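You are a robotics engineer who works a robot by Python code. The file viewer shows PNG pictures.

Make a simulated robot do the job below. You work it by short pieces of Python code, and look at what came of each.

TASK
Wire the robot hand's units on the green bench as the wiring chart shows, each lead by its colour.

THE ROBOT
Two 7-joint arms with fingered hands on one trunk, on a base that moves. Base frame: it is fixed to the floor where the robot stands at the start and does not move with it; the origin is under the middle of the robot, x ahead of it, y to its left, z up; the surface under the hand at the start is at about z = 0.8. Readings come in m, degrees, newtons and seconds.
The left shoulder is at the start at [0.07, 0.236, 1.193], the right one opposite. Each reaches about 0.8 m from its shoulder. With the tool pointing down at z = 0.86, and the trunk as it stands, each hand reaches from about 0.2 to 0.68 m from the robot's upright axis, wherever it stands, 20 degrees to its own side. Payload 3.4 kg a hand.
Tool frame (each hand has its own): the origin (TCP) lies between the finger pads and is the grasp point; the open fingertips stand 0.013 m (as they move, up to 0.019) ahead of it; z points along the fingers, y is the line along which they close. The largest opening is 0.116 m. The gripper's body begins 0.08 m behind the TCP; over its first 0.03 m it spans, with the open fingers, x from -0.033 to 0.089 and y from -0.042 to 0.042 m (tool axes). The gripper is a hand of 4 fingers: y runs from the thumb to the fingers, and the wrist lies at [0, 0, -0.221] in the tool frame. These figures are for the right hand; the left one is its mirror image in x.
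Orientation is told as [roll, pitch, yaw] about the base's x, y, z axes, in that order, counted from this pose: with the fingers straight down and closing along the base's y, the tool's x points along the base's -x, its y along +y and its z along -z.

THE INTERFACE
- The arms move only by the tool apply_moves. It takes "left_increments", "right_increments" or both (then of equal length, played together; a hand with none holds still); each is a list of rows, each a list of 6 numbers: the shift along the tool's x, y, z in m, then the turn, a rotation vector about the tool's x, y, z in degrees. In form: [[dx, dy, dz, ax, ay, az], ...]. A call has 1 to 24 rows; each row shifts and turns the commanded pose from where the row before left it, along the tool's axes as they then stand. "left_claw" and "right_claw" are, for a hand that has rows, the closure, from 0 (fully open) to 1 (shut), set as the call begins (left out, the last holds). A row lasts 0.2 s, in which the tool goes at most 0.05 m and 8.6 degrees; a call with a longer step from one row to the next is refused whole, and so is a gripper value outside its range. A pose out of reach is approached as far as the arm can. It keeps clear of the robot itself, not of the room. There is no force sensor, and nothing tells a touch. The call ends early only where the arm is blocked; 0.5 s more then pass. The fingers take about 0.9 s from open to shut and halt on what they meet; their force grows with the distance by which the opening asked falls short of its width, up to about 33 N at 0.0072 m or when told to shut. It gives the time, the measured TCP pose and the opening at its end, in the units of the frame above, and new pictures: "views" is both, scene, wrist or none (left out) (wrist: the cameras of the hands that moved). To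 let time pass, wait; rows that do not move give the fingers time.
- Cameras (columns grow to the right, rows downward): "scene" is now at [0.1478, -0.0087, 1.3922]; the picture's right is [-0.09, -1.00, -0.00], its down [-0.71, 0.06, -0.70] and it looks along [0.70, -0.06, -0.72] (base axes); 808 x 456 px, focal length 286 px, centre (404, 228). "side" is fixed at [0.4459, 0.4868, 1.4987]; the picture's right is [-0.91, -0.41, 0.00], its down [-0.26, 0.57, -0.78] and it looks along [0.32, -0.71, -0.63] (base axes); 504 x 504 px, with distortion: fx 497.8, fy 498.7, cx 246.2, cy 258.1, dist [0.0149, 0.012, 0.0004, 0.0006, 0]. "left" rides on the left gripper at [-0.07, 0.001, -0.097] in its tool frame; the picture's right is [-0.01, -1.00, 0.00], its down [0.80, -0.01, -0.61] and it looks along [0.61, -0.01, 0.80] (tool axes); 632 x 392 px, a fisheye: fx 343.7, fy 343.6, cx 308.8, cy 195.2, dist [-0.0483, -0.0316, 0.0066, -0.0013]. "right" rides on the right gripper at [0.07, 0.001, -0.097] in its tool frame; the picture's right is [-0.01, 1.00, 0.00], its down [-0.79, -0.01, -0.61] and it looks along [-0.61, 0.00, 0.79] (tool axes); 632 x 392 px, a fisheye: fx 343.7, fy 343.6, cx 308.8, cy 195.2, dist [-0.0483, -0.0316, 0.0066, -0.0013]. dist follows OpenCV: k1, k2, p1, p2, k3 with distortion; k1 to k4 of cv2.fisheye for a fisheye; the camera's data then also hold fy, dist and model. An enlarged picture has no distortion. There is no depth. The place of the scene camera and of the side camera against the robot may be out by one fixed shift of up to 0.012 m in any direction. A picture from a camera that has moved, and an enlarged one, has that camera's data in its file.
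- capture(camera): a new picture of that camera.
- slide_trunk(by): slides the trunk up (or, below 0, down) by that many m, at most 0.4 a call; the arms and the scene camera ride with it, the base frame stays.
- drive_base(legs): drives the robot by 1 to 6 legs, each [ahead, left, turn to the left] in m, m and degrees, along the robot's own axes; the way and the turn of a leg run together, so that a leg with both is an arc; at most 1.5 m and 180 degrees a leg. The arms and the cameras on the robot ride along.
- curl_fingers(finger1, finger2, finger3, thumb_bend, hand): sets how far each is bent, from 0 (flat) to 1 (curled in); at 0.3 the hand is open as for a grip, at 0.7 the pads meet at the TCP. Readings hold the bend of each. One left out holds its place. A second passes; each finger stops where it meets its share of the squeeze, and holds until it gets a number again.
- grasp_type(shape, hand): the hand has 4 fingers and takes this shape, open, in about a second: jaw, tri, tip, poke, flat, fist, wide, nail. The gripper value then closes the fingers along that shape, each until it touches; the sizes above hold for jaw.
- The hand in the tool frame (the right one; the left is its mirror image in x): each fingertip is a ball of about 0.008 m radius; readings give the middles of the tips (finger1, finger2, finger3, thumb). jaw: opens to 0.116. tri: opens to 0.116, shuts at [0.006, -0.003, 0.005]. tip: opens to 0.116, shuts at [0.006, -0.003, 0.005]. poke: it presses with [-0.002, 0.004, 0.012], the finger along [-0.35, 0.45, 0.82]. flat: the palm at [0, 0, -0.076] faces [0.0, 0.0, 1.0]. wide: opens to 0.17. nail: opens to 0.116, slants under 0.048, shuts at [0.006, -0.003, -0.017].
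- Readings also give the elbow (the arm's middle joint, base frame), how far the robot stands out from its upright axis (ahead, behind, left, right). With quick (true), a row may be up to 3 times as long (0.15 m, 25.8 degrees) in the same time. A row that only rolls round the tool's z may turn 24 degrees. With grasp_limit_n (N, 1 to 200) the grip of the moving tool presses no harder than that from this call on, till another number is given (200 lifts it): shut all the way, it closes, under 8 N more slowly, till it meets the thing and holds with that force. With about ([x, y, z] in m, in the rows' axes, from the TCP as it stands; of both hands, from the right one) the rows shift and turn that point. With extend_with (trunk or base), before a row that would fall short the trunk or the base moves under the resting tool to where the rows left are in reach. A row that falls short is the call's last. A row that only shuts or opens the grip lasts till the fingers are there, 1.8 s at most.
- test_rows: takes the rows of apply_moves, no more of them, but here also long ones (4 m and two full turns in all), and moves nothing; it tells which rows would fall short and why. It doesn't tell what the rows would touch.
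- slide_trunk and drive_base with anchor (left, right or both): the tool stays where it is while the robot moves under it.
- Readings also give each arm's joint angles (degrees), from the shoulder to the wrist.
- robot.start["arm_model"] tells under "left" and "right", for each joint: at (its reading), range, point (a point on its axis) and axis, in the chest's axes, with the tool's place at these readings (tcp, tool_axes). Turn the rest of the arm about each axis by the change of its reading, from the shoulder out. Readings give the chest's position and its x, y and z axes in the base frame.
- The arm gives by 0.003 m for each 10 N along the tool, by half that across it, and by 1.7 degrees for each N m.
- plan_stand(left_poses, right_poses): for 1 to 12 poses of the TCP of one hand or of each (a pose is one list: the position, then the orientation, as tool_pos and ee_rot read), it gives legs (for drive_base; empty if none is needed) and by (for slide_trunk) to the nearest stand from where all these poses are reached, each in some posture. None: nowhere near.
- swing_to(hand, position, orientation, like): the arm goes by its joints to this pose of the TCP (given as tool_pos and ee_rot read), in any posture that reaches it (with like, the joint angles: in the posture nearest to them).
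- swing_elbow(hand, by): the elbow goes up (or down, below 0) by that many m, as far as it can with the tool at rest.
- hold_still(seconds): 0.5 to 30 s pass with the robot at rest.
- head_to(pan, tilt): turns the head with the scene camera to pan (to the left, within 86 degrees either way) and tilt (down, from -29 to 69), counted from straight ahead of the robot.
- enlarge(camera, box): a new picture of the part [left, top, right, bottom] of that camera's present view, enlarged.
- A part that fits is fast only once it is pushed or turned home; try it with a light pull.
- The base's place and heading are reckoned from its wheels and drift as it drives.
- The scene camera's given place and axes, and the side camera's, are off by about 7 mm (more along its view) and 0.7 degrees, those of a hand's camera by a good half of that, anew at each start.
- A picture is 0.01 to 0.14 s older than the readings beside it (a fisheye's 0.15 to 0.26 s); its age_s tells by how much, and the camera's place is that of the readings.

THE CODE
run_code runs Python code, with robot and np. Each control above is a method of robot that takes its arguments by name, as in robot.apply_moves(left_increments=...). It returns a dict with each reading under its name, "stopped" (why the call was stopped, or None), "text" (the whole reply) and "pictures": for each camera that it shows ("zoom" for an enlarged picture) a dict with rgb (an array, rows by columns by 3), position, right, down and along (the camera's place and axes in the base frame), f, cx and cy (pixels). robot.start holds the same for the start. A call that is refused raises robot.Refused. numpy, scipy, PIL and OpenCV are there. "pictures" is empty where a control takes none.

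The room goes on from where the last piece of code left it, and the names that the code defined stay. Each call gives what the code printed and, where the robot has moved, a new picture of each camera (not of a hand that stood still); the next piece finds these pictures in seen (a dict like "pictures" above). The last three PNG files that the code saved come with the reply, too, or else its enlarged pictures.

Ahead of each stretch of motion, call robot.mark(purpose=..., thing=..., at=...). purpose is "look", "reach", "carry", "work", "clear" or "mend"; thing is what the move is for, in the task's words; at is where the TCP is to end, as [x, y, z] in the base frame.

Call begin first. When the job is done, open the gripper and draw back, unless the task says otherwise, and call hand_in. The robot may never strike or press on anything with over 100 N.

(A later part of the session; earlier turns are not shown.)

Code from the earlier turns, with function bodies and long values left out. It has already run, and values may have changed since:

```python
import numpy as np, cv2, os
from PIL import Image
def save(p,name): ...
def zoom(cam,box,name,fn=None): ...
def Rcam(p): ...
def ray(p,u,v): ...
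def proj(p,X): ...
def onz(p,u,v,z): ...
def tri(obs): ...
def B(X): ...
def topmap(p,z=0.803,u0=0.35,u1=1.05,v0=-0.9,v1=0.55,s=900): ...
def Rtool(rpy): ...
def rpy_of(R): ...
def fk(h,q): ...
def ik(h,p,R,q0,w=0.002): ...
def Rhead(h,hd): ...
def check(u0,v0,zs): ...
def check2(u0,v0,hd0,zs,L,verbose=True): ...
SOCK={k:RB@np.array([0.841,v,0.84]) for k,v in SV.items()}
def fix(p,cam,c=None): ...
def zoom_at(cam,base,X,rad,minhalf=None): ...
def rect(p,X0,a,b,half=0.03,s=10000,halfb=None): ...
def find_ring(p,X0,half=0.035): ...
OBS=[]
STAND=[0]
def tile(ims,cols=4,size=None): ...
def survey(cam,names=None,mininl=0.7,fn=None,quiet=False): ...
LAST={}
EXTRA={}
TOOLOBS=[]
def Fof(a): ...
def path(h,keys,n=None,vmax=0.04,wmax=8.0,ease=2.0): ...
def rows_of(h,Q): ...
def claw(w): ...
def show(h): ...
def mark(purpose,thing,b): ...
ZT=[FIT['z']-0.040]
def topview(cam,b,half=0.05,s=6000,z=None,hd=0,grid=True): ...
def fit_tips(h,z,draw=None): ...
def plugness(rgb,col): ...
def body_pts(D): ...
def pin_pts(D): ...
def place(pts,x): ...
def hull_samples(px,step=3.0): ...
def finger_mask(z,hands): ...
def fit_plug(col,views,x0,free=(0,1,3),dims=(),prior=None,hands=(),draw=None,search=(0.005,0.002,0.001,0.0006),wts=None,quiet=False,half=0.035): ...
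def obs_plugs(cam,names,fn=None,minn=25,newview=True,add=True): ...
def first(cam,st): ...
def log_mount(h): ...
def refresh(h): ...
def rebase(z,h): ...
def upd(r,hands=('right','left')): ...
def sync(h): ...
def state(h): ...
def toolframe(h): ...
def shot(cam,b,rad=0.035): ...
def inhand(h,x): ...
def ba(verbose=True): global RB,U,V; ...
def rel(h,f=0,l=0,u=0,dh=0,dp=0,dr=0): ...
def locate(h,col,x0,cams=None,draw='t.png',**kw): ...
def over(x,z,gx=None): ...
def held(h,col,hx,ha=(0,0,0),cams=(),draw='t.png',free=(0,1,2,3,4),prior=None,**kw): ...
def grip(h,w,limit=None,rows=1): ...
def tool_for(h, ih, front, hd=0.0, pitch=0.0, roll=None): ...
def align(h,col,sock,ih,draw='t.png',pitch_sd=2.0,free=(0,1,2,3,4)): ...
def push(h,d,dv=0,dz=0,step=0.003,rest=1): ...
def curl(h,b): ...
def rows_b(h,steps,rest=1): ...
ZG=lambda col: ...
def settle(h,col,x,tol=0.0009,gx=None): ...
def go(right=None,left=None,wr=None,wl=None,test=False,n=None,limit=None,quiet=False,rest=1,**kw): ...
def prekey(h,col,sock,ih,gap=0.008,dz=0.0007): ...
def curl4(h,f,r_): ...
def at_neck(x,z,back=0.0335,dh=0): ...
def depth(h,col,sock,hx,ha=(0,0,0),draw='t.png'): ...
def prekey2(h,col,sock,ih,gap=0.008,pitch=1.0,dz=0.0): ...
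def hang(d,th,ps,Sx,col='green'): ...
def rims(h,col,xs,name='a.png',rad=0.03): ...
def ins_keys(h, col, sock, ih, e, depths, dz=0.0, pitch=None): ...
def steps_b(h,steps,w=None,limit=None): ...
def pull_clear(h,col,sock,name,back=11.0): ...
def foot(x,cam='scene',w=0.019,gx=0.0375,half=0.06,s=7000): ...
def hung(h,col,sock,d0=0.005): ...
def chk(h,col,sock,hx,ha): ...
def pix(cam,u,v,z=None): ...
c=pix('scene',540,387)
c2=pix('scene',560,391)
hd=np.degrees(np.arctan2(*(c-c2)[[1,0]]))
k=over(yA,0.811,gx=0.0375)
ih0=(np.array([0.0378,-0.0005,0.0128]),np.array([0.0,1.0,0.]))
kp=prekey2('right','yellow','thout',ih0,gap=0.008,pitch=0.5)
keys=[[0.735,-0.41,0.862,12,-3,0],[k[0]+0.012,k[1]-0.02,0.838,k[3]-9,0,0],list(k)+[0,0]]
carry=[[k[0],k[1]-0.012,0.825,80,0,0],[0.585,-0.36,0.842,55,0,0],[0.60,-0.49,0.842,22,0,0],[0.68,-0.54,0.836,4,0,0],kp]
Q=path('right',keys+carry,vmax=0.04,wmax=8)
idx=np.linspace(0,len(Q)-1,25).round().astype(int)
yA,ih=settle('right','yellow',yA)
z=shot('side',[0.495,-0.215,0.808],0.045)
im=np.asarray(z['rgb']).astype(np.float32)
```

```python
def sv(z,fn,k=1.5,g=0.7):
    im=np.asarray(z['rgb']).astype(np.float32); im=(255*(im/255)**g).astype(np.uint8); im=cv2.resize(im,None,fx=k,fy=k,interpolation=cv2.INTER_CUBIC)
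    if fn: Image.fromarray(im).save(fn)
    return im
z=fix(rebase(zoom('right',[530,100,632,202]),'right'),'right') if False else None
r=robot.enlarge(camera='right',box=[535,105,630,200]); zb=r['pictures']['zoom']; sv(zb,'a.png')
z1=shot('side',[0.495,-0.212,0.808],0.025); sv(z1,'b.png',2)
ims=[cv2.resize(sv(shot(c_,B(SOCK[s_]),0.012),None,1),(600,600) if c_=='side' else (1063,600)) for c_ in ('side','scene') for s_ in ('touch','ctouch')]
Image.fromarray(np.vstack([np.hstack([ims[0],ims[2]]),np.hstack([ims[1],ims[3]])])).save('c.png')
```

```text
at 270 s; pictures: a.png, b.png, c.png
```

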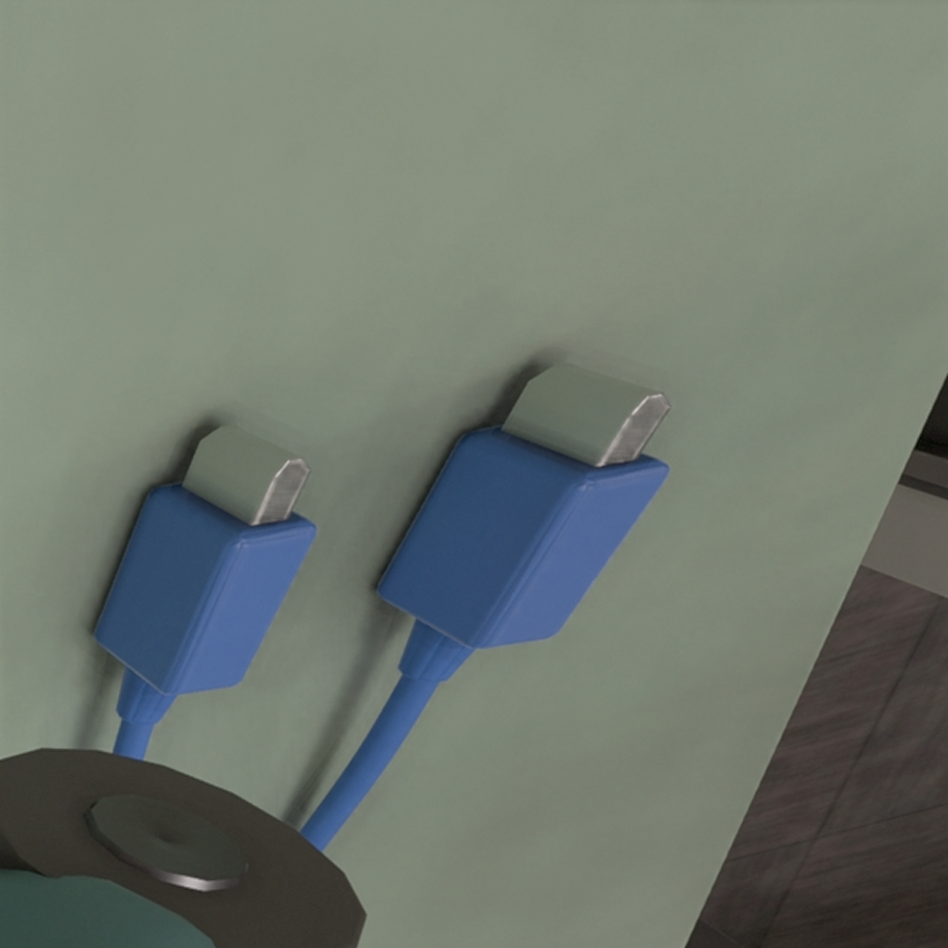

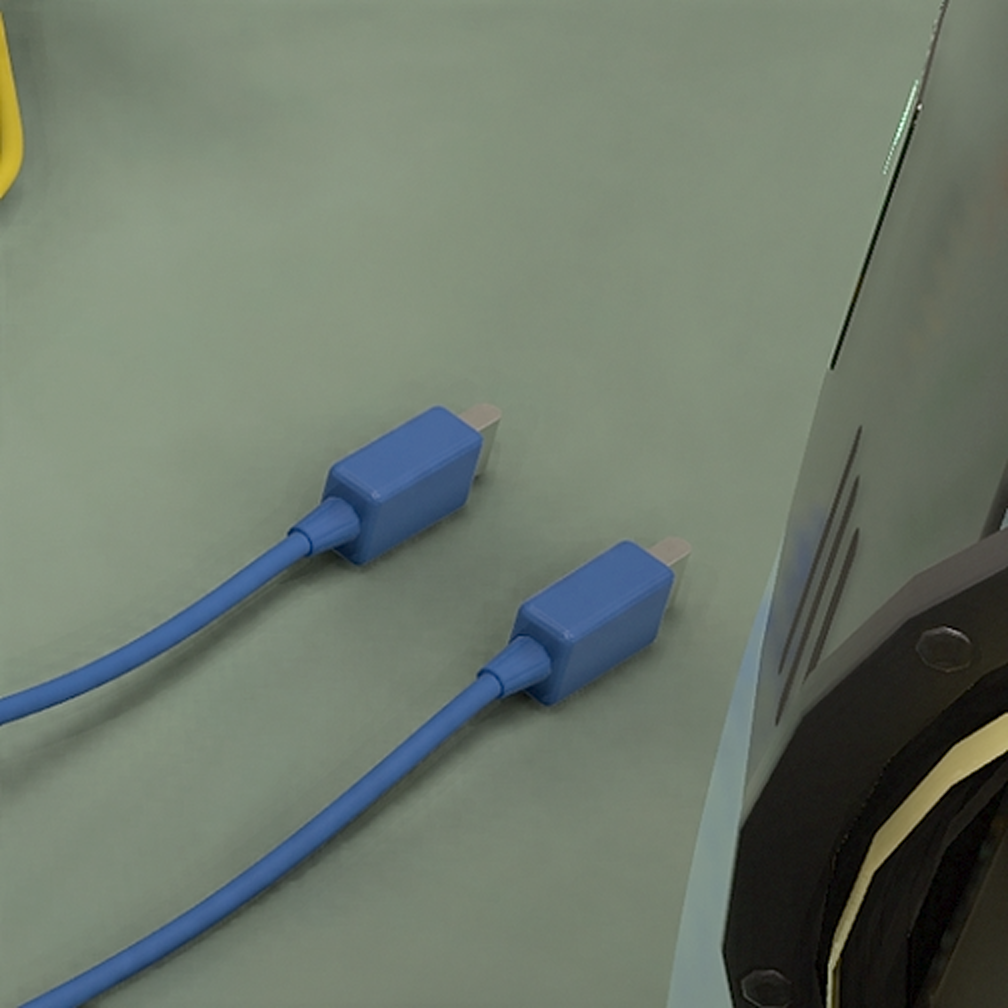

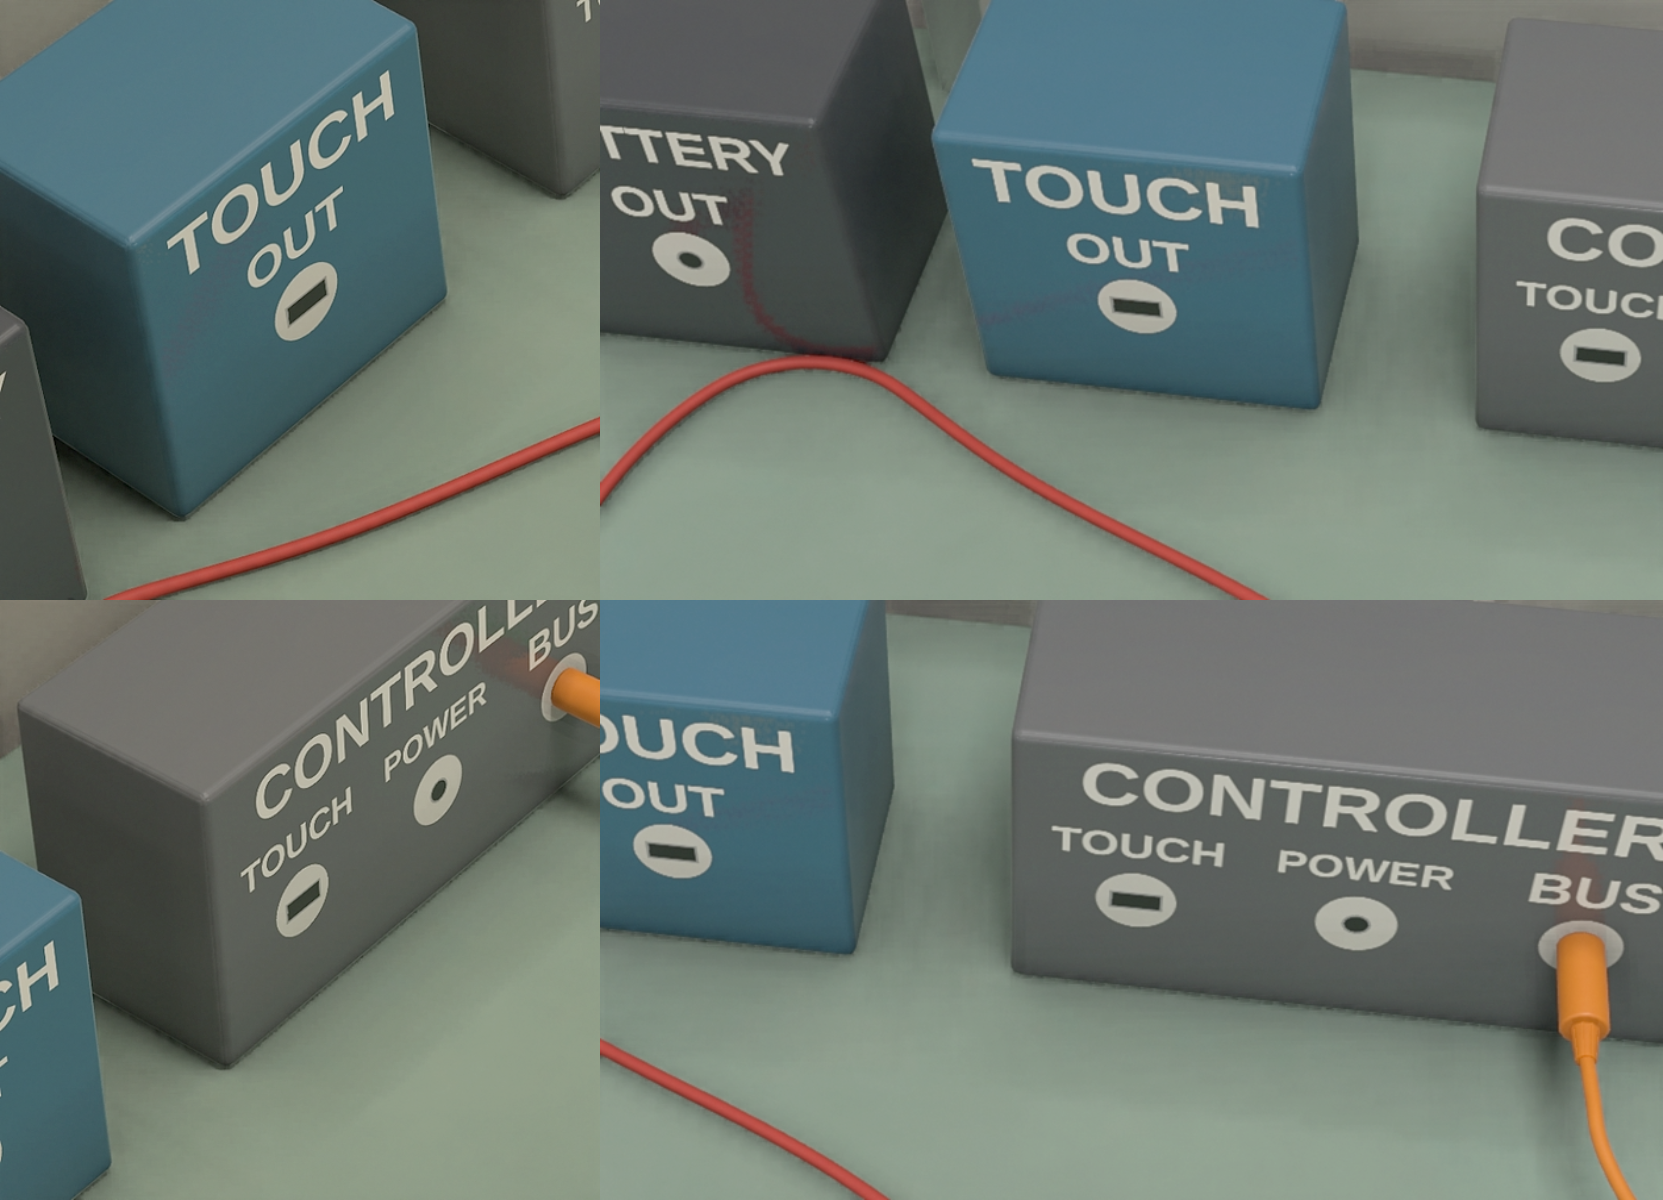

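```python
L=[('left','b1',0.514,-0.186,0.791,-103,0),('left','b2',0.477,-0.174,0.791,-103,0),('left','touch',0.785,0.16,0.825,0,-120),('left','ctouch',0.785,0.03,0.825,0,-120),('left','cpow',0.785,-0.03,0.825,0,-120),('left','bat',0.785,0.29,0.825,0,-120),('left','r2',0.565,0.178,0.791,-134,0),('left','r1',0.645,0.065,0.791,-220,100),
   ('right','yA',0.60,-0.223,0.791,85,60),('right','mid',0.59,-0.36,0.842,55,60),('right','thout',0.785,-0.539,0.825,0,100),('right','r1',0.645,0.065,0.791,140,30),('right','cpow',0.785,-0.03,0.825,0,150)]
for st in ((0.288,-0.011,0,1.122),(0.288,-0.011,-6,1.122),(0.288,-0.06,0,1.122),(0.28,-0.06,-5,1.122)):
    check2(*st,L); print()
print(LAST['robot x, y, heading'],LAST['stands out'])
```

```text
(0.288, -0.011, 0, 1.122) b1 j2 -19 j4 88 j7 95 e0 | b2 j2 -18 j4 95 j7 100 e0 | touch j2 24 j4 117 j7 -169 e63 | ctouch j2 7 j4 106 j7 -169 e53 | cpow j2 4 j4 98 j7 -169 e54 | bat j2 41 j4 121 j7 -169 e95 | r2 j2 65 j4 141 j7 34 e5 | r1 j2 34 j4 118 j7 -44 e0 | yA j2 69 j4 136 j7 75 e0 | mid j2 99 j4 137 j7 73 e0 | thout j2 66 j4 62 j7 85 e0 | r1 j2 4 j4 93 j7 41 e0 | cpow j2 14 j4 77 j7 153 e0

(0.288, -0.011, -6, 1.122) b1 j2 -13 j4 93 j7 99 e0 | b2 j2 -13 j4 99 j7 105 e0 | touch j2 33 j4 121 j7 -169 e62 | ctouch j2 15 j4 110 j7 -169 e47 | cpow j2 12 j4 102 j7 -169 e47 | bat j2 50 j4 124 j7 -169 e100 | r2 j2 72 j4 141 j7 35 e20 | r1 j2 42 j4 123 j7 -40 e0 | yA j2 59 j4 131 j7 73 e0 | mid j2 88 j4 132 j7 74 e0 | thout j2 54 j4 53 j7 83 e0 | r1 j2 -4 j4 86 j7 36 e0 | cpow j2 4 j4 67 j7 148 e0

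(0.288, -0.06, 0, 1.122) b1 j2 -8 j4 101 j7 97 e0 | b2 j2 -8 j4 108 j7 102 e0 | touch j2 31 j4 119 j7 -169 e73 | ctouch j2 10 j4 112 j7 -169 e54 | cpow j2 7 j4 105 j7 -169 e53 | bat j2 46 j4 120 j7 -169 e110 | r2 j2 77 j4 141 j7 23 e8 | r1 j2 44 j4 122 j7 -49 e0 | yA j2 57 j4 134 j7 84 e0 | mid j2 92 j4 140 j7 85 e0 | thout j2 67 j4 72 j7 95 e0 | r1 j2 -7 j4 81 j7 40 e0 | cpow j2 4 j4 68 j7 154 e0

(0.28, -0.06, -5, 1.122) b1 j2 -3 j4 104 j7 99 e0 | b2 j2 -3 j4 110 j7 105 e0 | touch j2 38 j4 121 j7 -169 e75 | ctouch j2 18 j4 113 j7 -169 e52 | cpow j2 13 j4 107 j7 -169 e50 | bat j2 53 j4 121 j7 -169 e116 | r2 j2 83 j4 141 j7 22 e16 | r1 j2 51 j4 126 j7 -48 e0 | yA j2 49 j4 128 j7 81 e0 | mid j2 81 j4 135 j7 85 e0 | thout j2 55 j4 63 j7 93 e0 | r1 j2 -14 j4 73 j7 34 e0 | cpow j2 -6 j4 55 j7 147 e0

[0.2789, -0.0734, -0.1] [0.387, 0.263, 0.564, 0.575]
at 270 s; pictures: none, as the robot has not moved
```

```python
L=[('left','b1',0.514,-0.186,0.791,-103,90),('left','b2',0.477,-0.174,0.791,-103,90),('left','touch',0.785,0.16,0.825,0,120),('left','ctouch',0.785,0.03,0.825,0,120),('left','cpow',0.785,-0.03,0.825,0,120),('left','bat',0.785,0.29,0.825,0,120),('left','r2',0.565,0.178,0.791,-134,0),('left','r1',0.645,0.065,0.791,-220,-40),
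   ('right','yA',0.60,-0.223,0.791,85,60),('right','mid',0.59,-0.36,0.842,55,60),('right','thout',0.785,-0.539,0.825,0,100),('right','r1',0.645,0.065,0.791,140,30),('right','cpow',0.785,-0.03,0.825,0,150)]
for st in ((0.288,-0.011,-2,1.122),(0.27,-0.04,0,1.122),(0.265,-0.03,-2,1.122),(0.288,-0.04,0,1.17)):
    check2(*st,L); print()
sv(robot.enlarge(camera='side',box=[340,300,504,504])['pictures']['zoom'],'a.png',1.5,0.5);
```

```text
(0.288, -0.011, -2, 1.122) b1 j2 -18 j4 90 j7 99 e0 | b2 j2 -18 j4 97 j7 106 e0 | touch j2 44 j4 95 j7 143 e0 | ctouch j2 22 j4 83 j7 154 e0 | cpow j2 10 j4 73 j7 156 e0 | bat j2 61 j4 95 j7 126 e0 | r2 j2 67 j4 141 j7 34 e10 | r1 j2 38 j4 120 j7 -44 e0 | yA j2 66 j4 135 j7 75 e0 | mid j2 95 j4 135 j7 74 e0 | thout j2 62 j4 59 j7 85 e0 | r1 j2 1 j4 91 j7 39 e0 | cpow j2 11 j4 74 j7 152 e0

(0.27, -0.04, 0, 1.122) b1 j2 -13 j4 94 j7 96 e0 | b2 j2 -13 j4 101 j7 103 e0 | touch j2 42 j4 88 j7 136 e0 | ctouch j2 21 j4 78 j7 148 e0 | cpow j2 10 j4 69 j7 150 e0 | bat j2 57 j4 85 j7 119 e0 | r2 j2 72 j4 140 j7 27 e0 | r1 j2 40 j4 117 j7 -51 e0 | yA j2 61 j4 132 j7 79 e0 | mid j2 92 j4 135 j7 80 e0 | thout j2 63 j4 62 j7 89 e0 | r1 j2 -3 j4 82 j7 37 e0 | cpow j2 6 j4 66 j7 150 e0

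(0.265, -0.03, -2, 1.122) b1 j2 -13 j4 93 j7 96 e0 | b2 j2 -12 j4 100 j7 103 e0 | touch j2 43 j4 89 j7 138 e0 | ctouch j2 22 j4 79 j7 149 e0 | cpow j2 11 j4 69 j7 150 e0 | bat j2 59 j4 87 j7 120 e0 | r2 j2 72 j4 140 j7 29 e0 | r1 j2 41 j4 117 j7 -50 e0 | yA j2 59 j4 129 j7 75 e0 | mid j2 88 j4 132 j7 78 e0 | thout j2 57 j4 54 j7 85 e0 | r1 j2 -4 j4 81 j7 35 e0 | cpow j2 4 j4 62 j7 147 e0

(0.288, -0.04, 0, 1.17) b1 j2 -14 j4 92 j7 97 e0 | b2 j2 -14 j4 99 j7 104 e0 | touch j2 43 j4 90 j7 138 e0 | ctouch j2 22 j4 81 j7 150 e0 | cpow j2 11 j4 72 j7 152 e0 | bat j2 58 j4 88 j7 120 e0 | r2 j2 70 j4 138 j7 29 e0 | r1 j2 39 j4 116 j7 -49 e0 | yA j2 59 j4 130 j7 81 e0 | mid j2 92 j4 136 j7 82 e0 | thout j2 64 j4 64 j7 90 e0 | r1 j2 -4 j4 82 j7 39 e0 | cpow j2 7 j4 68 j7 152 e0
at 270 s; pictures: a.png
```

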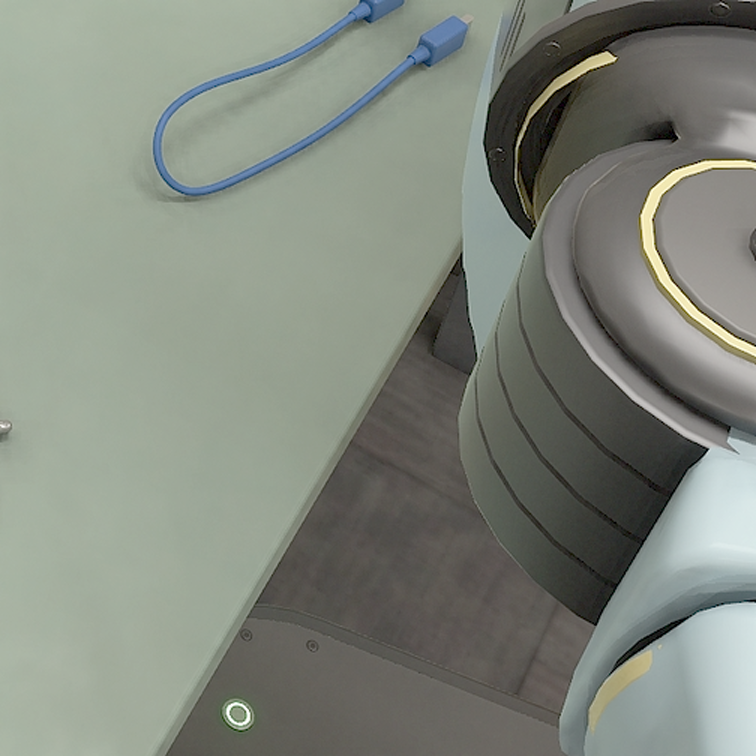

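```python
mark('reach','yellow lead, second plug',[k[0],k[1],0.791])
r=upd(robot.drive_base(legs=[[-0.041,-0.024,-12.35]],anchor='right')); print(r['stopped'],r['robot x, y, heading']); show('right'); show('left')
STAND[0]+=1
for cam in ('scene','side'): survey(cam,quiet=False)
print(len(EXTRA),list(EXTRA))
```

```text
None [0.2416, -0.0967, -12.9]
right B [ 0.6351 -0.2822  0.8493] ang [60.38  0.18  0.2 ] w 0.0219 q [105.9, 66.3, -117.1, 126.1, -92.1, 76.3, 87.7] elbow [ 0.46 -0.52  1.14] chest z 1.1198
   tips [[18.5, 18.6, -16.6], [-19.2, 18.6, -17.4], [-19.5, -19.0, -18.5], [17.7, -18.9, -16.8]]
left B [0.5665 0.3938 0.9284] ang [-116.06   -0.02   -0.  ] w 0.1157 q [92.2, 108.4, -85.7, 127.0, -86.8, 95.5, -7.0] elbow [0.27 0.46 1.12] chest z 1.1198
   tips [[-19.0, 65.7, 5.1], [19.1, 66.1, 5.1], [18.8, -66.5, 5.3], [-19.4, -66.5, 5.3]]
scene bat off mm [ 0.  -8.2  3.8] r 11.00 inl 1.00
scene touch off mm [ 0.  -6.7  2.6] r 11.09 inl 1.00
scene ctouch off mm [ 0.  -5.8  1.5] r 11.03 inl 1.00
scene cpow off mm [-0.  -5.6  0.9] r 11.05 inl 1.00
scene cbus off mm [ 0.  -5.5  0.4] r 11.09 inl 0.78
scene midout off mm [-0.  -5.7 -0.7] r 11.18 inl 1.00
scene midin off mm [-0.  -6.1 -1.3] r 11.15 inl 0.78
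scene idxout off mm [-0.  -7.  -2.1] r 11.21 inl 0.74
side bat off mm [ 0.  -0.1 -0.2] r 11.08 inl 1.00
side ctouch off mm [-0.  0.  0.] r 11.04 inl 1.00
side cpow off mm [ 0.  0. -0.] r 11.03 inl 1.00
side cbus off mm [0. 0. 0.] r 11.06 inl 0.77
side midout off mm [ 0.   0.1 -0. ] r 11.06 inl 1.00
side midin off mm [-0.  -0.  -0.1] r 11.01 inl 0.73
side idxout off mm [ 0.  -0.1 -0.2] r 11.05 inl 0.71
side thout off mm [ 0.  -0.4 -0.2] r 11.05 inl 0.97
7 ['p_o1', 'p_o2', 'p_g1', 'p_y1', 'p_y2', 'p_r1', 'p_r2']
at 272 s; pictures: scene, left, side, 1185_zoom.png, 1186_zoom.png, 1187_zoom.png
```

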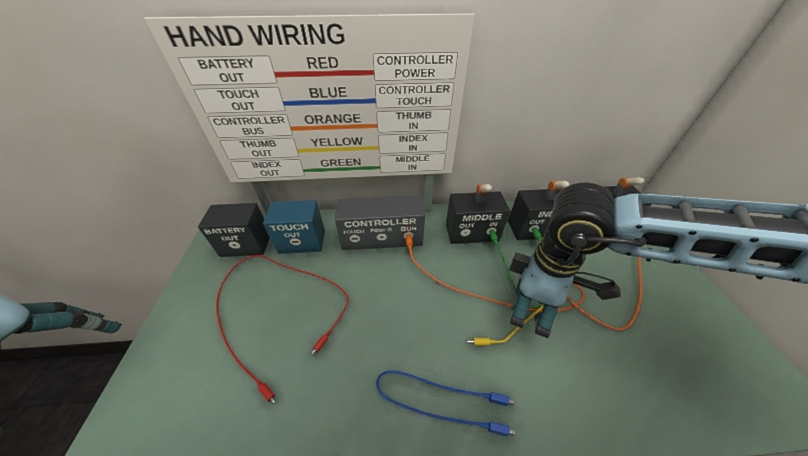

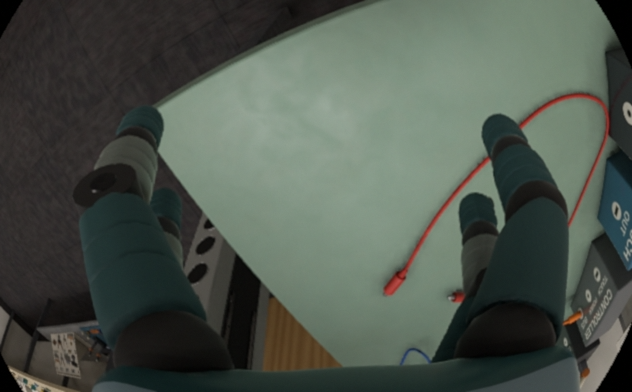

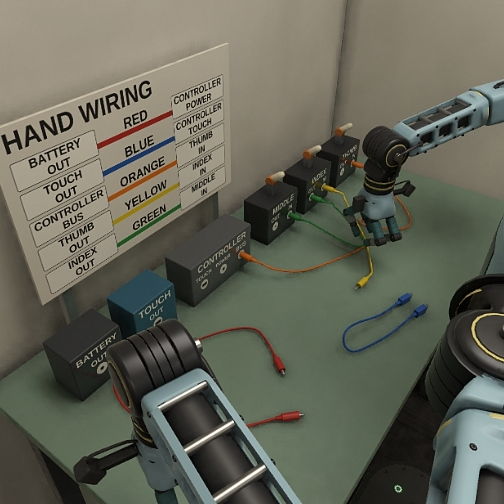

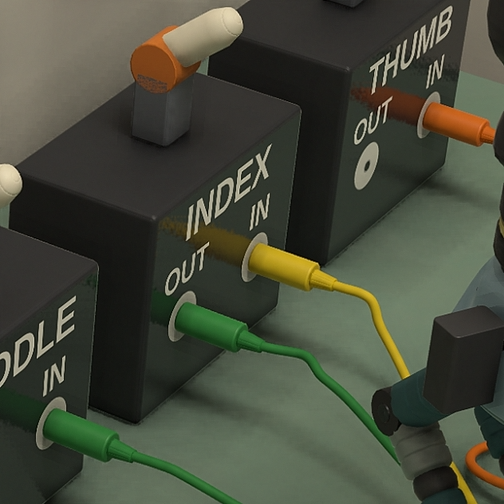

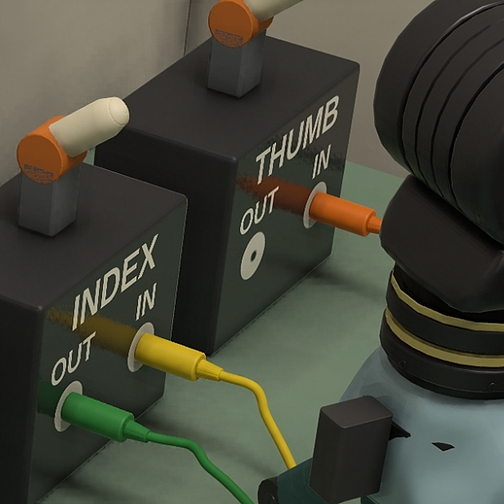

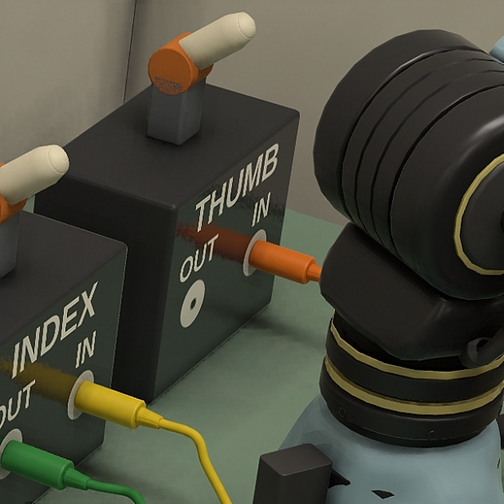

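```python
survey('right',quiet=False); survey('left',quiet=False)
ba()
for cam in ('scene','side','right','left'):
    n0=len(OBS); survey(cam,quiet=False); del OBS[n0:]
print([ (t[0],t[3]) for t in TOOLOBS])
Image.fromarray(np.zeros((8,8,3),np.uint8)).save('a.png')
```

```text
left bat off mm [0.  1.4 2.1] r 10.94 inl 1.00
left touch off mm [0.  2.7 1.1] r 11.03 inl 1.00
left ctouch off mm [-0.   2.4  0.3] r 11.06 inl 0.70
left cpow off mm [ 0.   1.9 -0. ] r 11.25 inl 0.72
line u 0.8384 ang -12.88 z 0.8415 table 0.8019 sd [0.0009 0.0019 0.0007] rms mm 0.05 n 124
scene [-1.7  5.8  4.8] [ 0.1  -0.29 -0.37] sd [0.7 1.1 0.8] [0.09 0.07 0.07]
side [-7.3 -4.5 -0.5] [ 0.06  0.56 -0.02] sd [2.  2.  1.6] [0.1  0.11 0.11]
left [-5.   5.6 -1.4] [ 0.28 -0.07 -0.37] sd [1.3 1.1 1.1] [0.08 0.12 0.1 ]
right [ 1.1 -4.5  3.8] [-0.34 -0.48 -0.14] sd [0.2 0.2 0.6] [0.07 0.06 0.06]
{'bat': 0.2932, 'touch': 0.1633, 'ctouch': 0.0333, 'cpow': -0.0267, 'cbus': -0.0867, 'midout': -0.2167, 'midin': -0.2767, 'idxout': -0.3767, 'idxin': -0.4366, 'thout': -0.5366, 'thin': -0.5965}
view dev [0.0007 0.0005 0.0004 0.0007 0.0009 0.0008]
scene bat off mm [-0.  -1.5 -0. ] r 11.12 inl 1.00
scene touch off mm [-0.  -1.5 -0.2] r 11.17 inl 1.00
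scene ctouch off mm [ 0.  -1.5 -0.3] r 11.08 inl 1.00
scene cpow off mm [ 0.  -1.6 -0.4] r 11.08 inl 1.00
scene cbus off mm [-0.  -1.7 -0.4] r 11.11 inl 0.78
scene midout off mm [ 0.  -1.8 -0.5] r 11.15 inl 1.00
scene midin off mm [-0.  -1.9 -0.6] r 11.12 inl 0.78
scene idxout off mm [-0.  -2.1 -0.6] r 11.15 inl 0.74
side bat off mm [-0.  -0.  -0.1] r 11.08 inl 1.00
side ctouch off mm [0. 0. 0.] r 11.04 inl 1.00
side cpow off mm [-0.   0.1  0. ] r 11.03 inl 1.00
side cbus off mm [0.  0.  0.1] r 11.06 inl 0.77
side midout off mm [ 0.  0. -0.] r 11.06 inl 1.00
side midin off mm [ 0. -0. -0.] r 11.01 inl 0.73
side idxout off mm [-0.  -0.1 -0.1] r 11.05 inl 0.71
side thout off mm [ 0.  -0.3 -0.2] r 11.05 inl 0.96
left touch off mm [ 0.   1.7 -0.6] r 11.11 inl 1.00
left ctouch off mm [-0.   1.8 -0.6] r 11.12 inl 0.90
left cpow off mm [-0.   1.9 -0.7] r 11.17 inl 0.82
[('right', 0.0003), ('right', 0.0005), ('right', 0.0005), ('right', 0.0003)]
at 272 s; pictures: a.png
```

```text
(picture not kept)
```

```python
def ok(h,keys,**kw):
    Q=path(h,keys,**kw); idx=np.unique(np.linspace(0,len(Q)-1,25).round().astype(int)); t=robot.test_rows(**{h+'_increments':rows_of(h,Q[idx])})['text']; good='every row is in reach' in t
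    if not good: print(t[:500])
    return good
yA=locate('right','yellow',[0.605,-0.183,85],cams=['side','scene'],free=(0,1,3),draw=None)
k=over(yA,0.811,gx=0.0375); kp=prekey2('right','yellow','thout',ih0,gap=0.008,pitch=0.5)
keys=[[k[0]+0.006,k[1]-0.012,0.83,k[3]-5,0,0],list(k)+[0,0]]
carry=[[k[0],k[1]-0.012,0.825,80,0,0],[0.585,-0.36,0.842,55,0,0],[0.60,-0.49,0.842,22,0,0],[0.68,-0.538,0.836,4,0,0],kp]
if ok('right',keys+carry):
    mark('reach','yellow lead, second plug',[k[0],k[1],0.791])
    go(right=keys,rest=2,vmax=0.03)
    yA,ih=settle('right','yellow',yA)
```

```text
yellow front [ 0.6047 -0.1843  0.8084] ang [84.6  0.   0. ] {} n [64, 87] med res px 0.97
right B [ 0.6023 -0.222   0.8112] ang [84.45  0.1   0.03] w 0.0219 q [99.5, 57.3, -118.5, 131.3, -100.0, 71.4, 80.1] elbow [ 0.5  -0.49  1.13] chest z 1.1198
   tips [[18.5, 18.6, -16.6], [-19.2, 18.6, -17.4], [-19.5, -19.0, -18.5], [17.7, -18.9, -16.8]]
yellow front [ 0.6065 -0.1831  0.8079] ang [85.1  0.   0. ] {} n [140] med res px 0.23
in hand [39.16 -0.48 -3.25] [ 0.63 -0.1  -0.03]
at 274 s; pictures: scene, right, side, t.png
```

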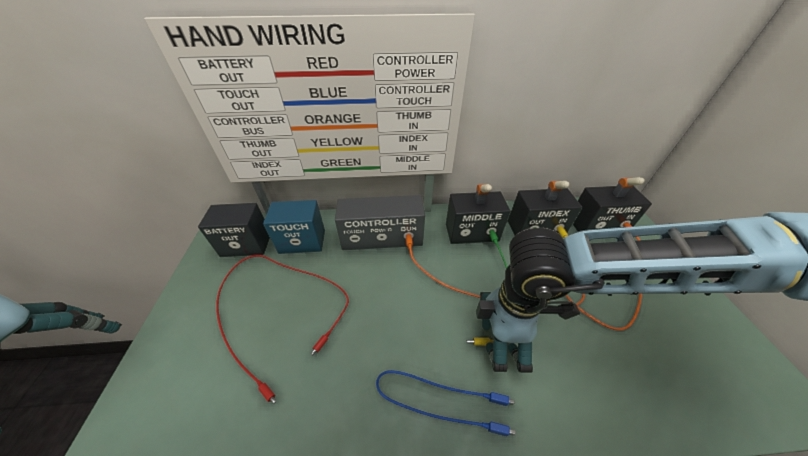

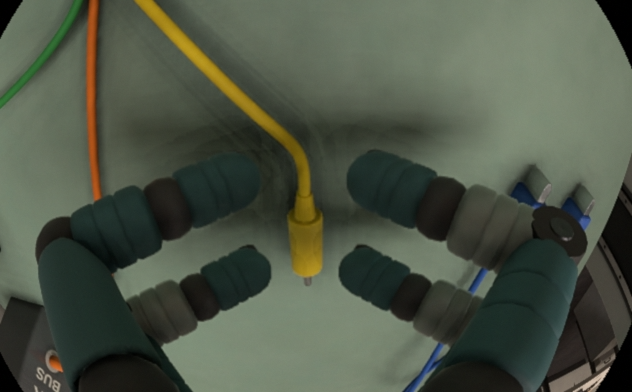

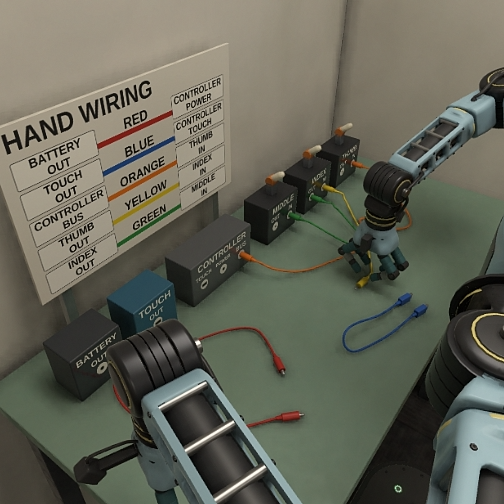

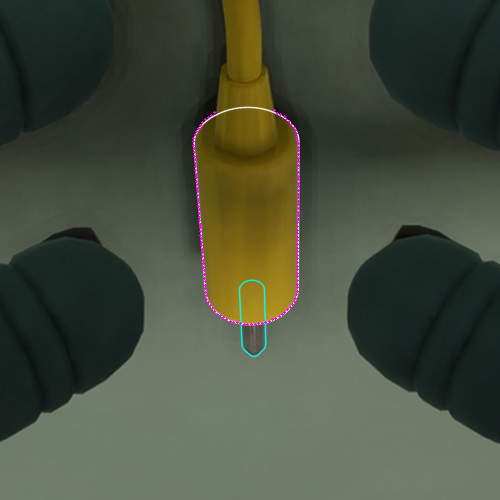

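```python
k=over(yA,0.7912,gx=0.0377)
go(right=[list(k)+[0,0]],vmax=0.008,ease=1,rest=1)
grip('right',0.0055,limit=200,rows=4)
x,ih,zs=held('right','yellow',np.array([0.0375,0,0.0155]),(0,0,0),prior={4:1.0})
```

```text
right B [ 0.6026 -0.2208  0.7921] ang [85.34 -0.21  0.12] w 0.0218 q [97.5, 55.7, -120.7, 129.3, -102.7, 68.3, 79.6] elbow [ 0.5  -0.49  1.13] chest z 1.1219
   tips [[18.5, 18.6, -16.6], [-19.2, 18.6, -17.4], [-19.5, -19.0, -18.5], [17.7, -18.9, -16.8]]
right B [ 0.6026 -0.2211  0.7904] ang [85.41 -0.32  0.19] w 0.0059 q [97.4, 55.7, -120.8, 129.3, -102.7, 68.1, 79.5] elbow [ 0.5  -0.49  1.13] chest z 1.1218
   tips [[18.5, 7.8, -19.9], [-18.8, 10.9, -18.2], [-18.9, -10.7, -18.0], [18.5, -7.6, -20.0]]
yellow front [ 0.6073 -0.1838  0.8072] ang [82.8 -0.5  0.2] {} n [63] med res px 0.19
in hand mm [37.68 -1.59 16.55] ang [-2.63 -0.17 -0.01] clock 277.0
at 277 s; pictures: scene, right, side, t.png
```

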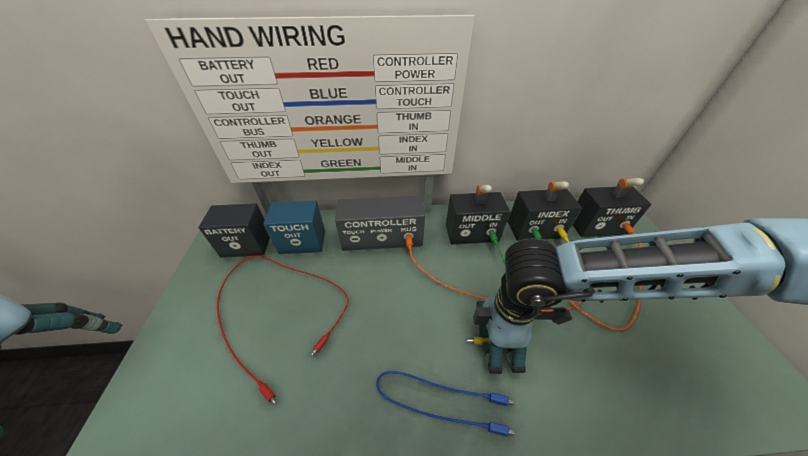

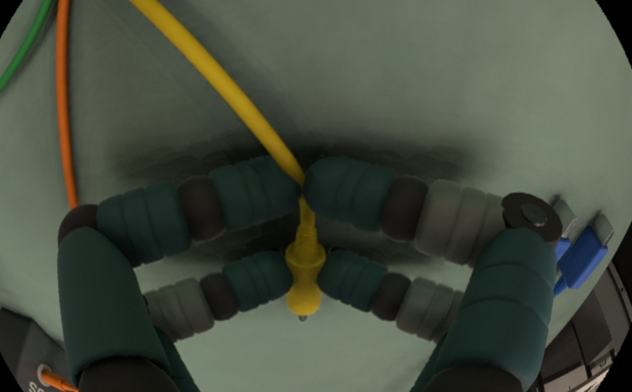

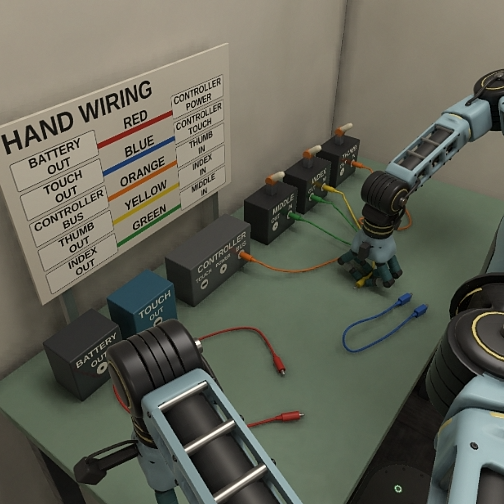

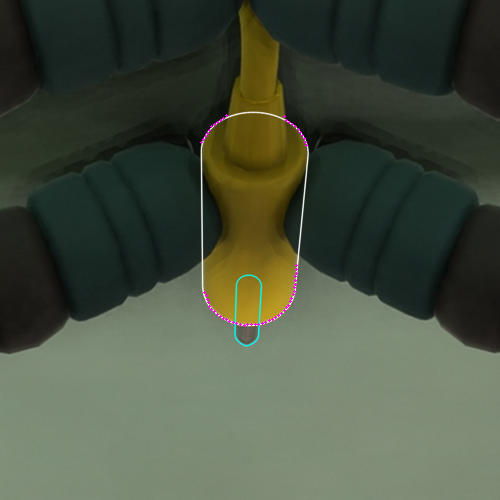

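```python
p,a,F=state('right'); b=B(p)
mark('carry','yellow plug to THUMB OUT',kp)
keys=[[b[0],b[1],b[2]+0.012,a[0],0,0],[b[0],b[1]-0.02,0.825,80,0,0],[0.60,-0.36,0.842,52,0,0],[0.62,-0.48,0.842,20,0,0],[0.68,-0.535,0.838,4,0,0]]
if ok('right',keys+[kp]):
    go(right=keys,vmax=0.014,wmax=6,ease=2,rest=1)
    x,ih,zs=held('right','yellow',np.array([0.0378,0,0.013]),(0,0,0),prior={4:4.0})
```

```text
right B [ 0.6798 -0.5345  0.8396] ang [ 3.94 -0.02 -0.12] w 0.0039 q [100.1, 85.1, -111.2, 92.6, -89.9, 78.7, 93.5] elbow [ 0.38 -0.55  1.12] chest z 1.1229
   tips [[19.3, 10.3, -17.8], [-18.4, 11.9, -16.0], [-18.6, -12.1, -16.2], [18.2, -8.9, -17.4]]
yellow front [ 0.7191 -0.5337  0.8508] ang [ 0.9  2.4 -0.1] {} n [73] med res px 0.25
in hand mm [39.31 -1.98 11.14] ang [-3.02  2.46 -0.  ] clock 284.8
at 285 s; pictures: scene, right, side, t.png
```

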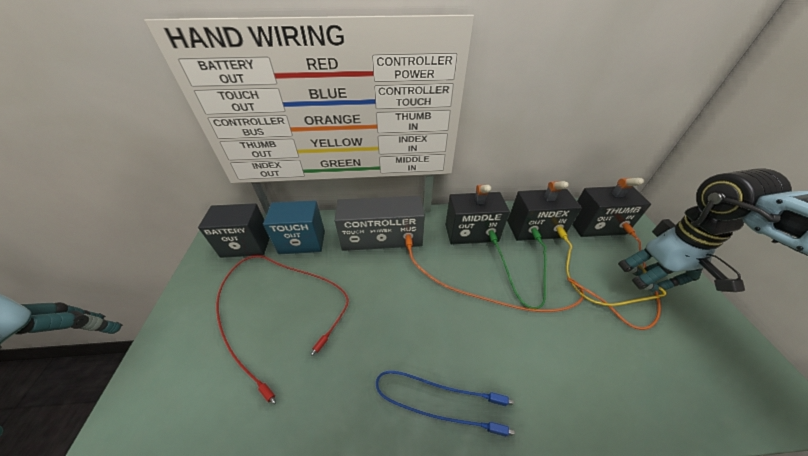

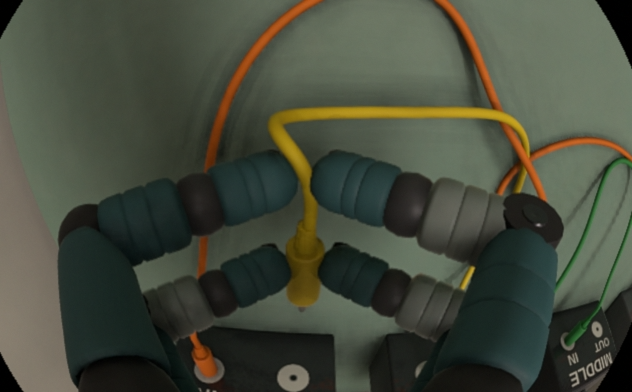

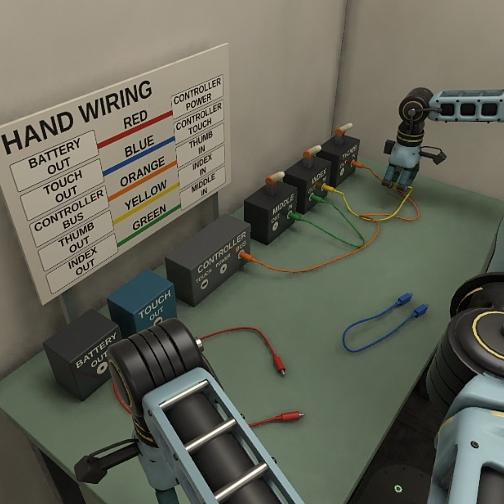

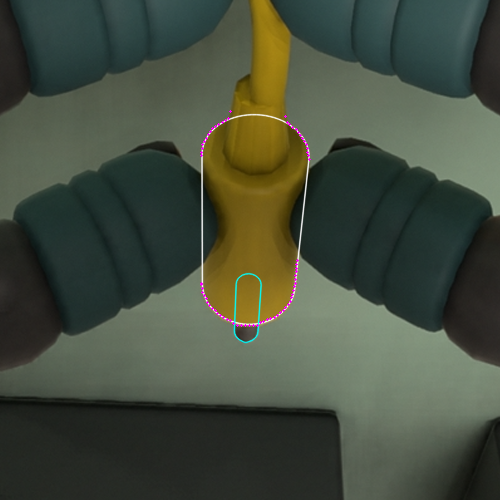

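```python
ih1=(np.array([0.0385,-0.0018,0.012]),np.array([-2.5,2.5,0.]))
kp=prekey2('right','yellow','thout',ih1,gap=0.006,pitch=0.5)
mark('carry','yellow plug to THUMB OUT',kp)
go(right=[kp],vmax=0.016,wmax=6,ease=2,rest=2)
e,x,ih=align('right','yellow','thout',ih1,pitch_sd=3.0)
z=rims('right','yellow',[x])
```

```text
right B [ 0.7795 -0.5369  0.828 ] ang [ 2.46 -2.05 -0.06] w 0.0039 q [92.7, 63.3, -108.6, 64.1, -81.6, 73.9, 87.1] elbow [ 0.47 -0.5   1.12] chest z 1.1226
   tips [[19.3, 10.3, -17.8], [-18.4, 11.9, -16.0], [-18.6, -12.1, -16.2], [18.2, -8.9, -17.4]]
yellow front [ 0.8171 -0.5373  0.8416] ang [-0.6  0.3  0. ] {} n [74] med res px 0.27
in hand mm [37.98 -1.98 12.22] ang [-3.05  2.33 -0.02] clock 287.0
ring r 11.155 inl 0.80; seen-map mm plane [ 0.   -0.38 -1.42] size [-1.62 -0.39 -0.5 ]
tip - socket mm: by plane [-7.27 -0.46  1.37] by size [-5.65 -0.45  0.44] plug heading -0.6 pitch 0.3 roll 0.0
at 287 s; pictures: scene, right, side, t.png, a.png
```

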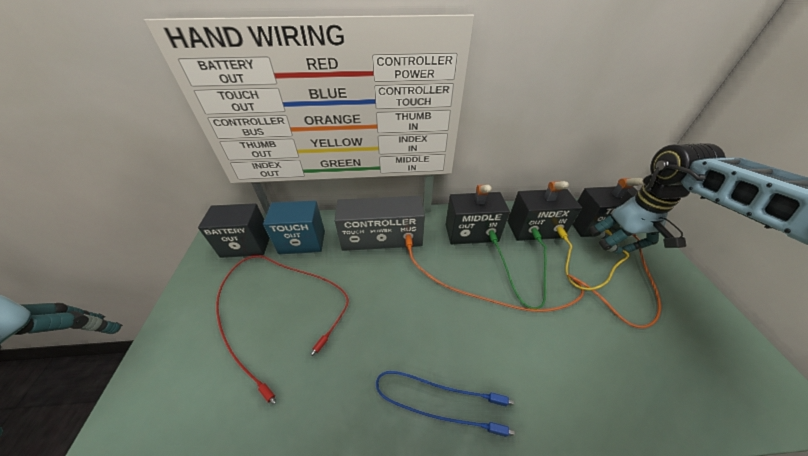

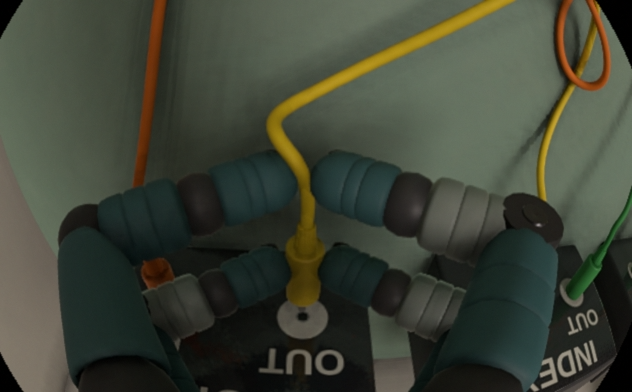

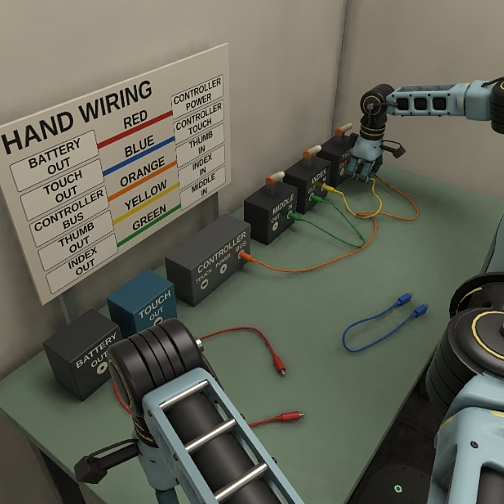

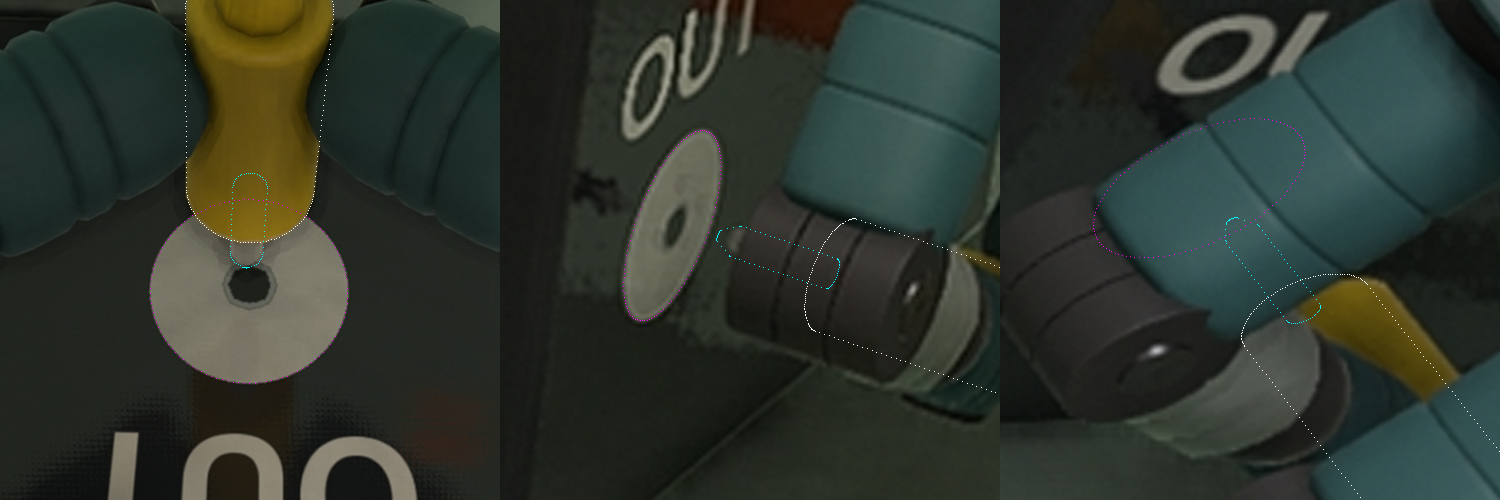

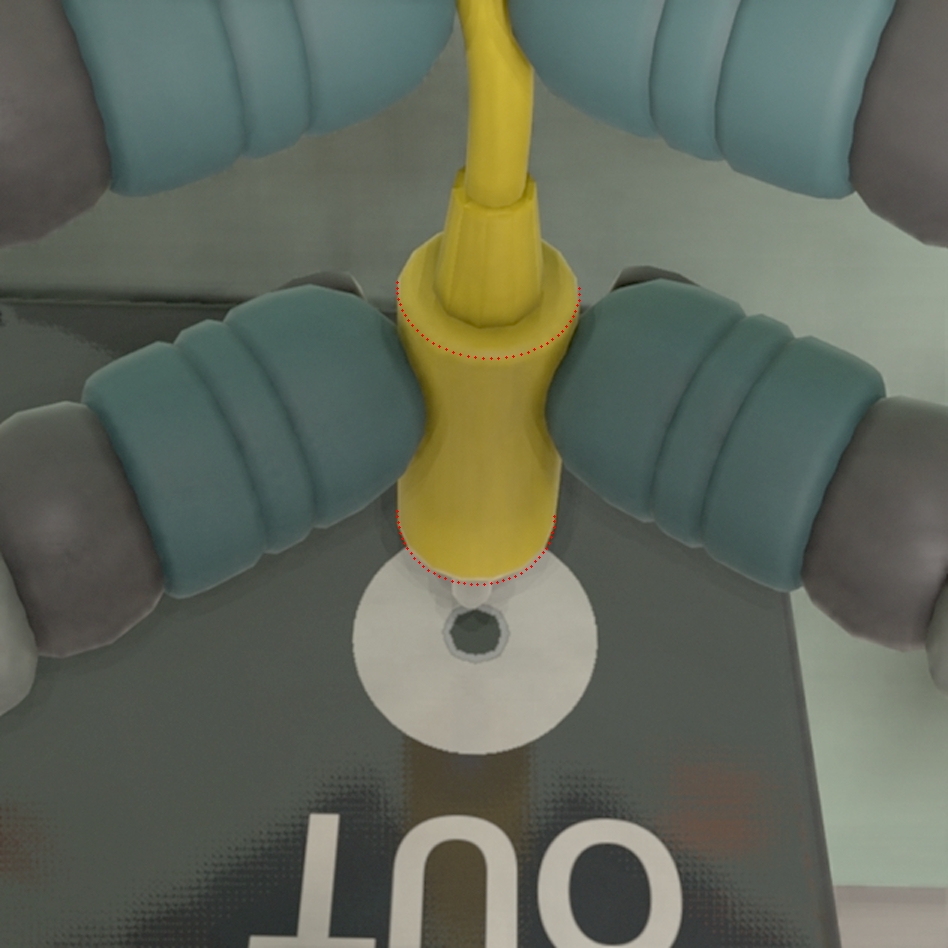

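```python
b=B(state('right')[0]); mark('work','yellow plug into THUMB OUT',b+[0.0125,0,0])
r=rows_b('right',[[1.5,0.35,-0.7],[2.5,0,0],[2.2,0,0],[2.0,0,0],[1.8,0,0]],rest=2)
x,ih=depth('right','yellow','thout',ih[0],ih[1],draw=None)
z=rims('right','yellow',[x])
```

```text
right B [ 0.7894 -0.5363  0.8277] ang [ 2.58 -2.09 -0.14] w 0.0034 q [91.9, 60.8, -108.2, 60.2, -80.7, 74.0, 85.7] elbow [ 0.49 -0.5   1.12] chest z 1.1226
   tips [[19.4, 10.6, -16.9], [-18.4, 11.9, -16.0], [-18.6, -12.1, -16.2], [18.2, -8.9, -17.4]]
   moved mm [ 9.95  0.63 -0.27] asked [10.    0.35 -0.7 ]
yellow front [ 0.8265 -0.536   0.841 ] ang [ 1.  -0.5 -0. ] {} n [76] med res px 0.24
in hand mm [37.45 -1.42 11.91] ang [-1.62  1.63  0.03] clock 288.7
ring r 11.11 inl 0.76; front - face (mm): [array([-11.13,  -0.16,   0.  ]), array([-11.05,  -0.16,   0.  ])] raw [-11.88  -0.17   0.5 ]
at 289 s; pictures: scene, right, side, a.png
```

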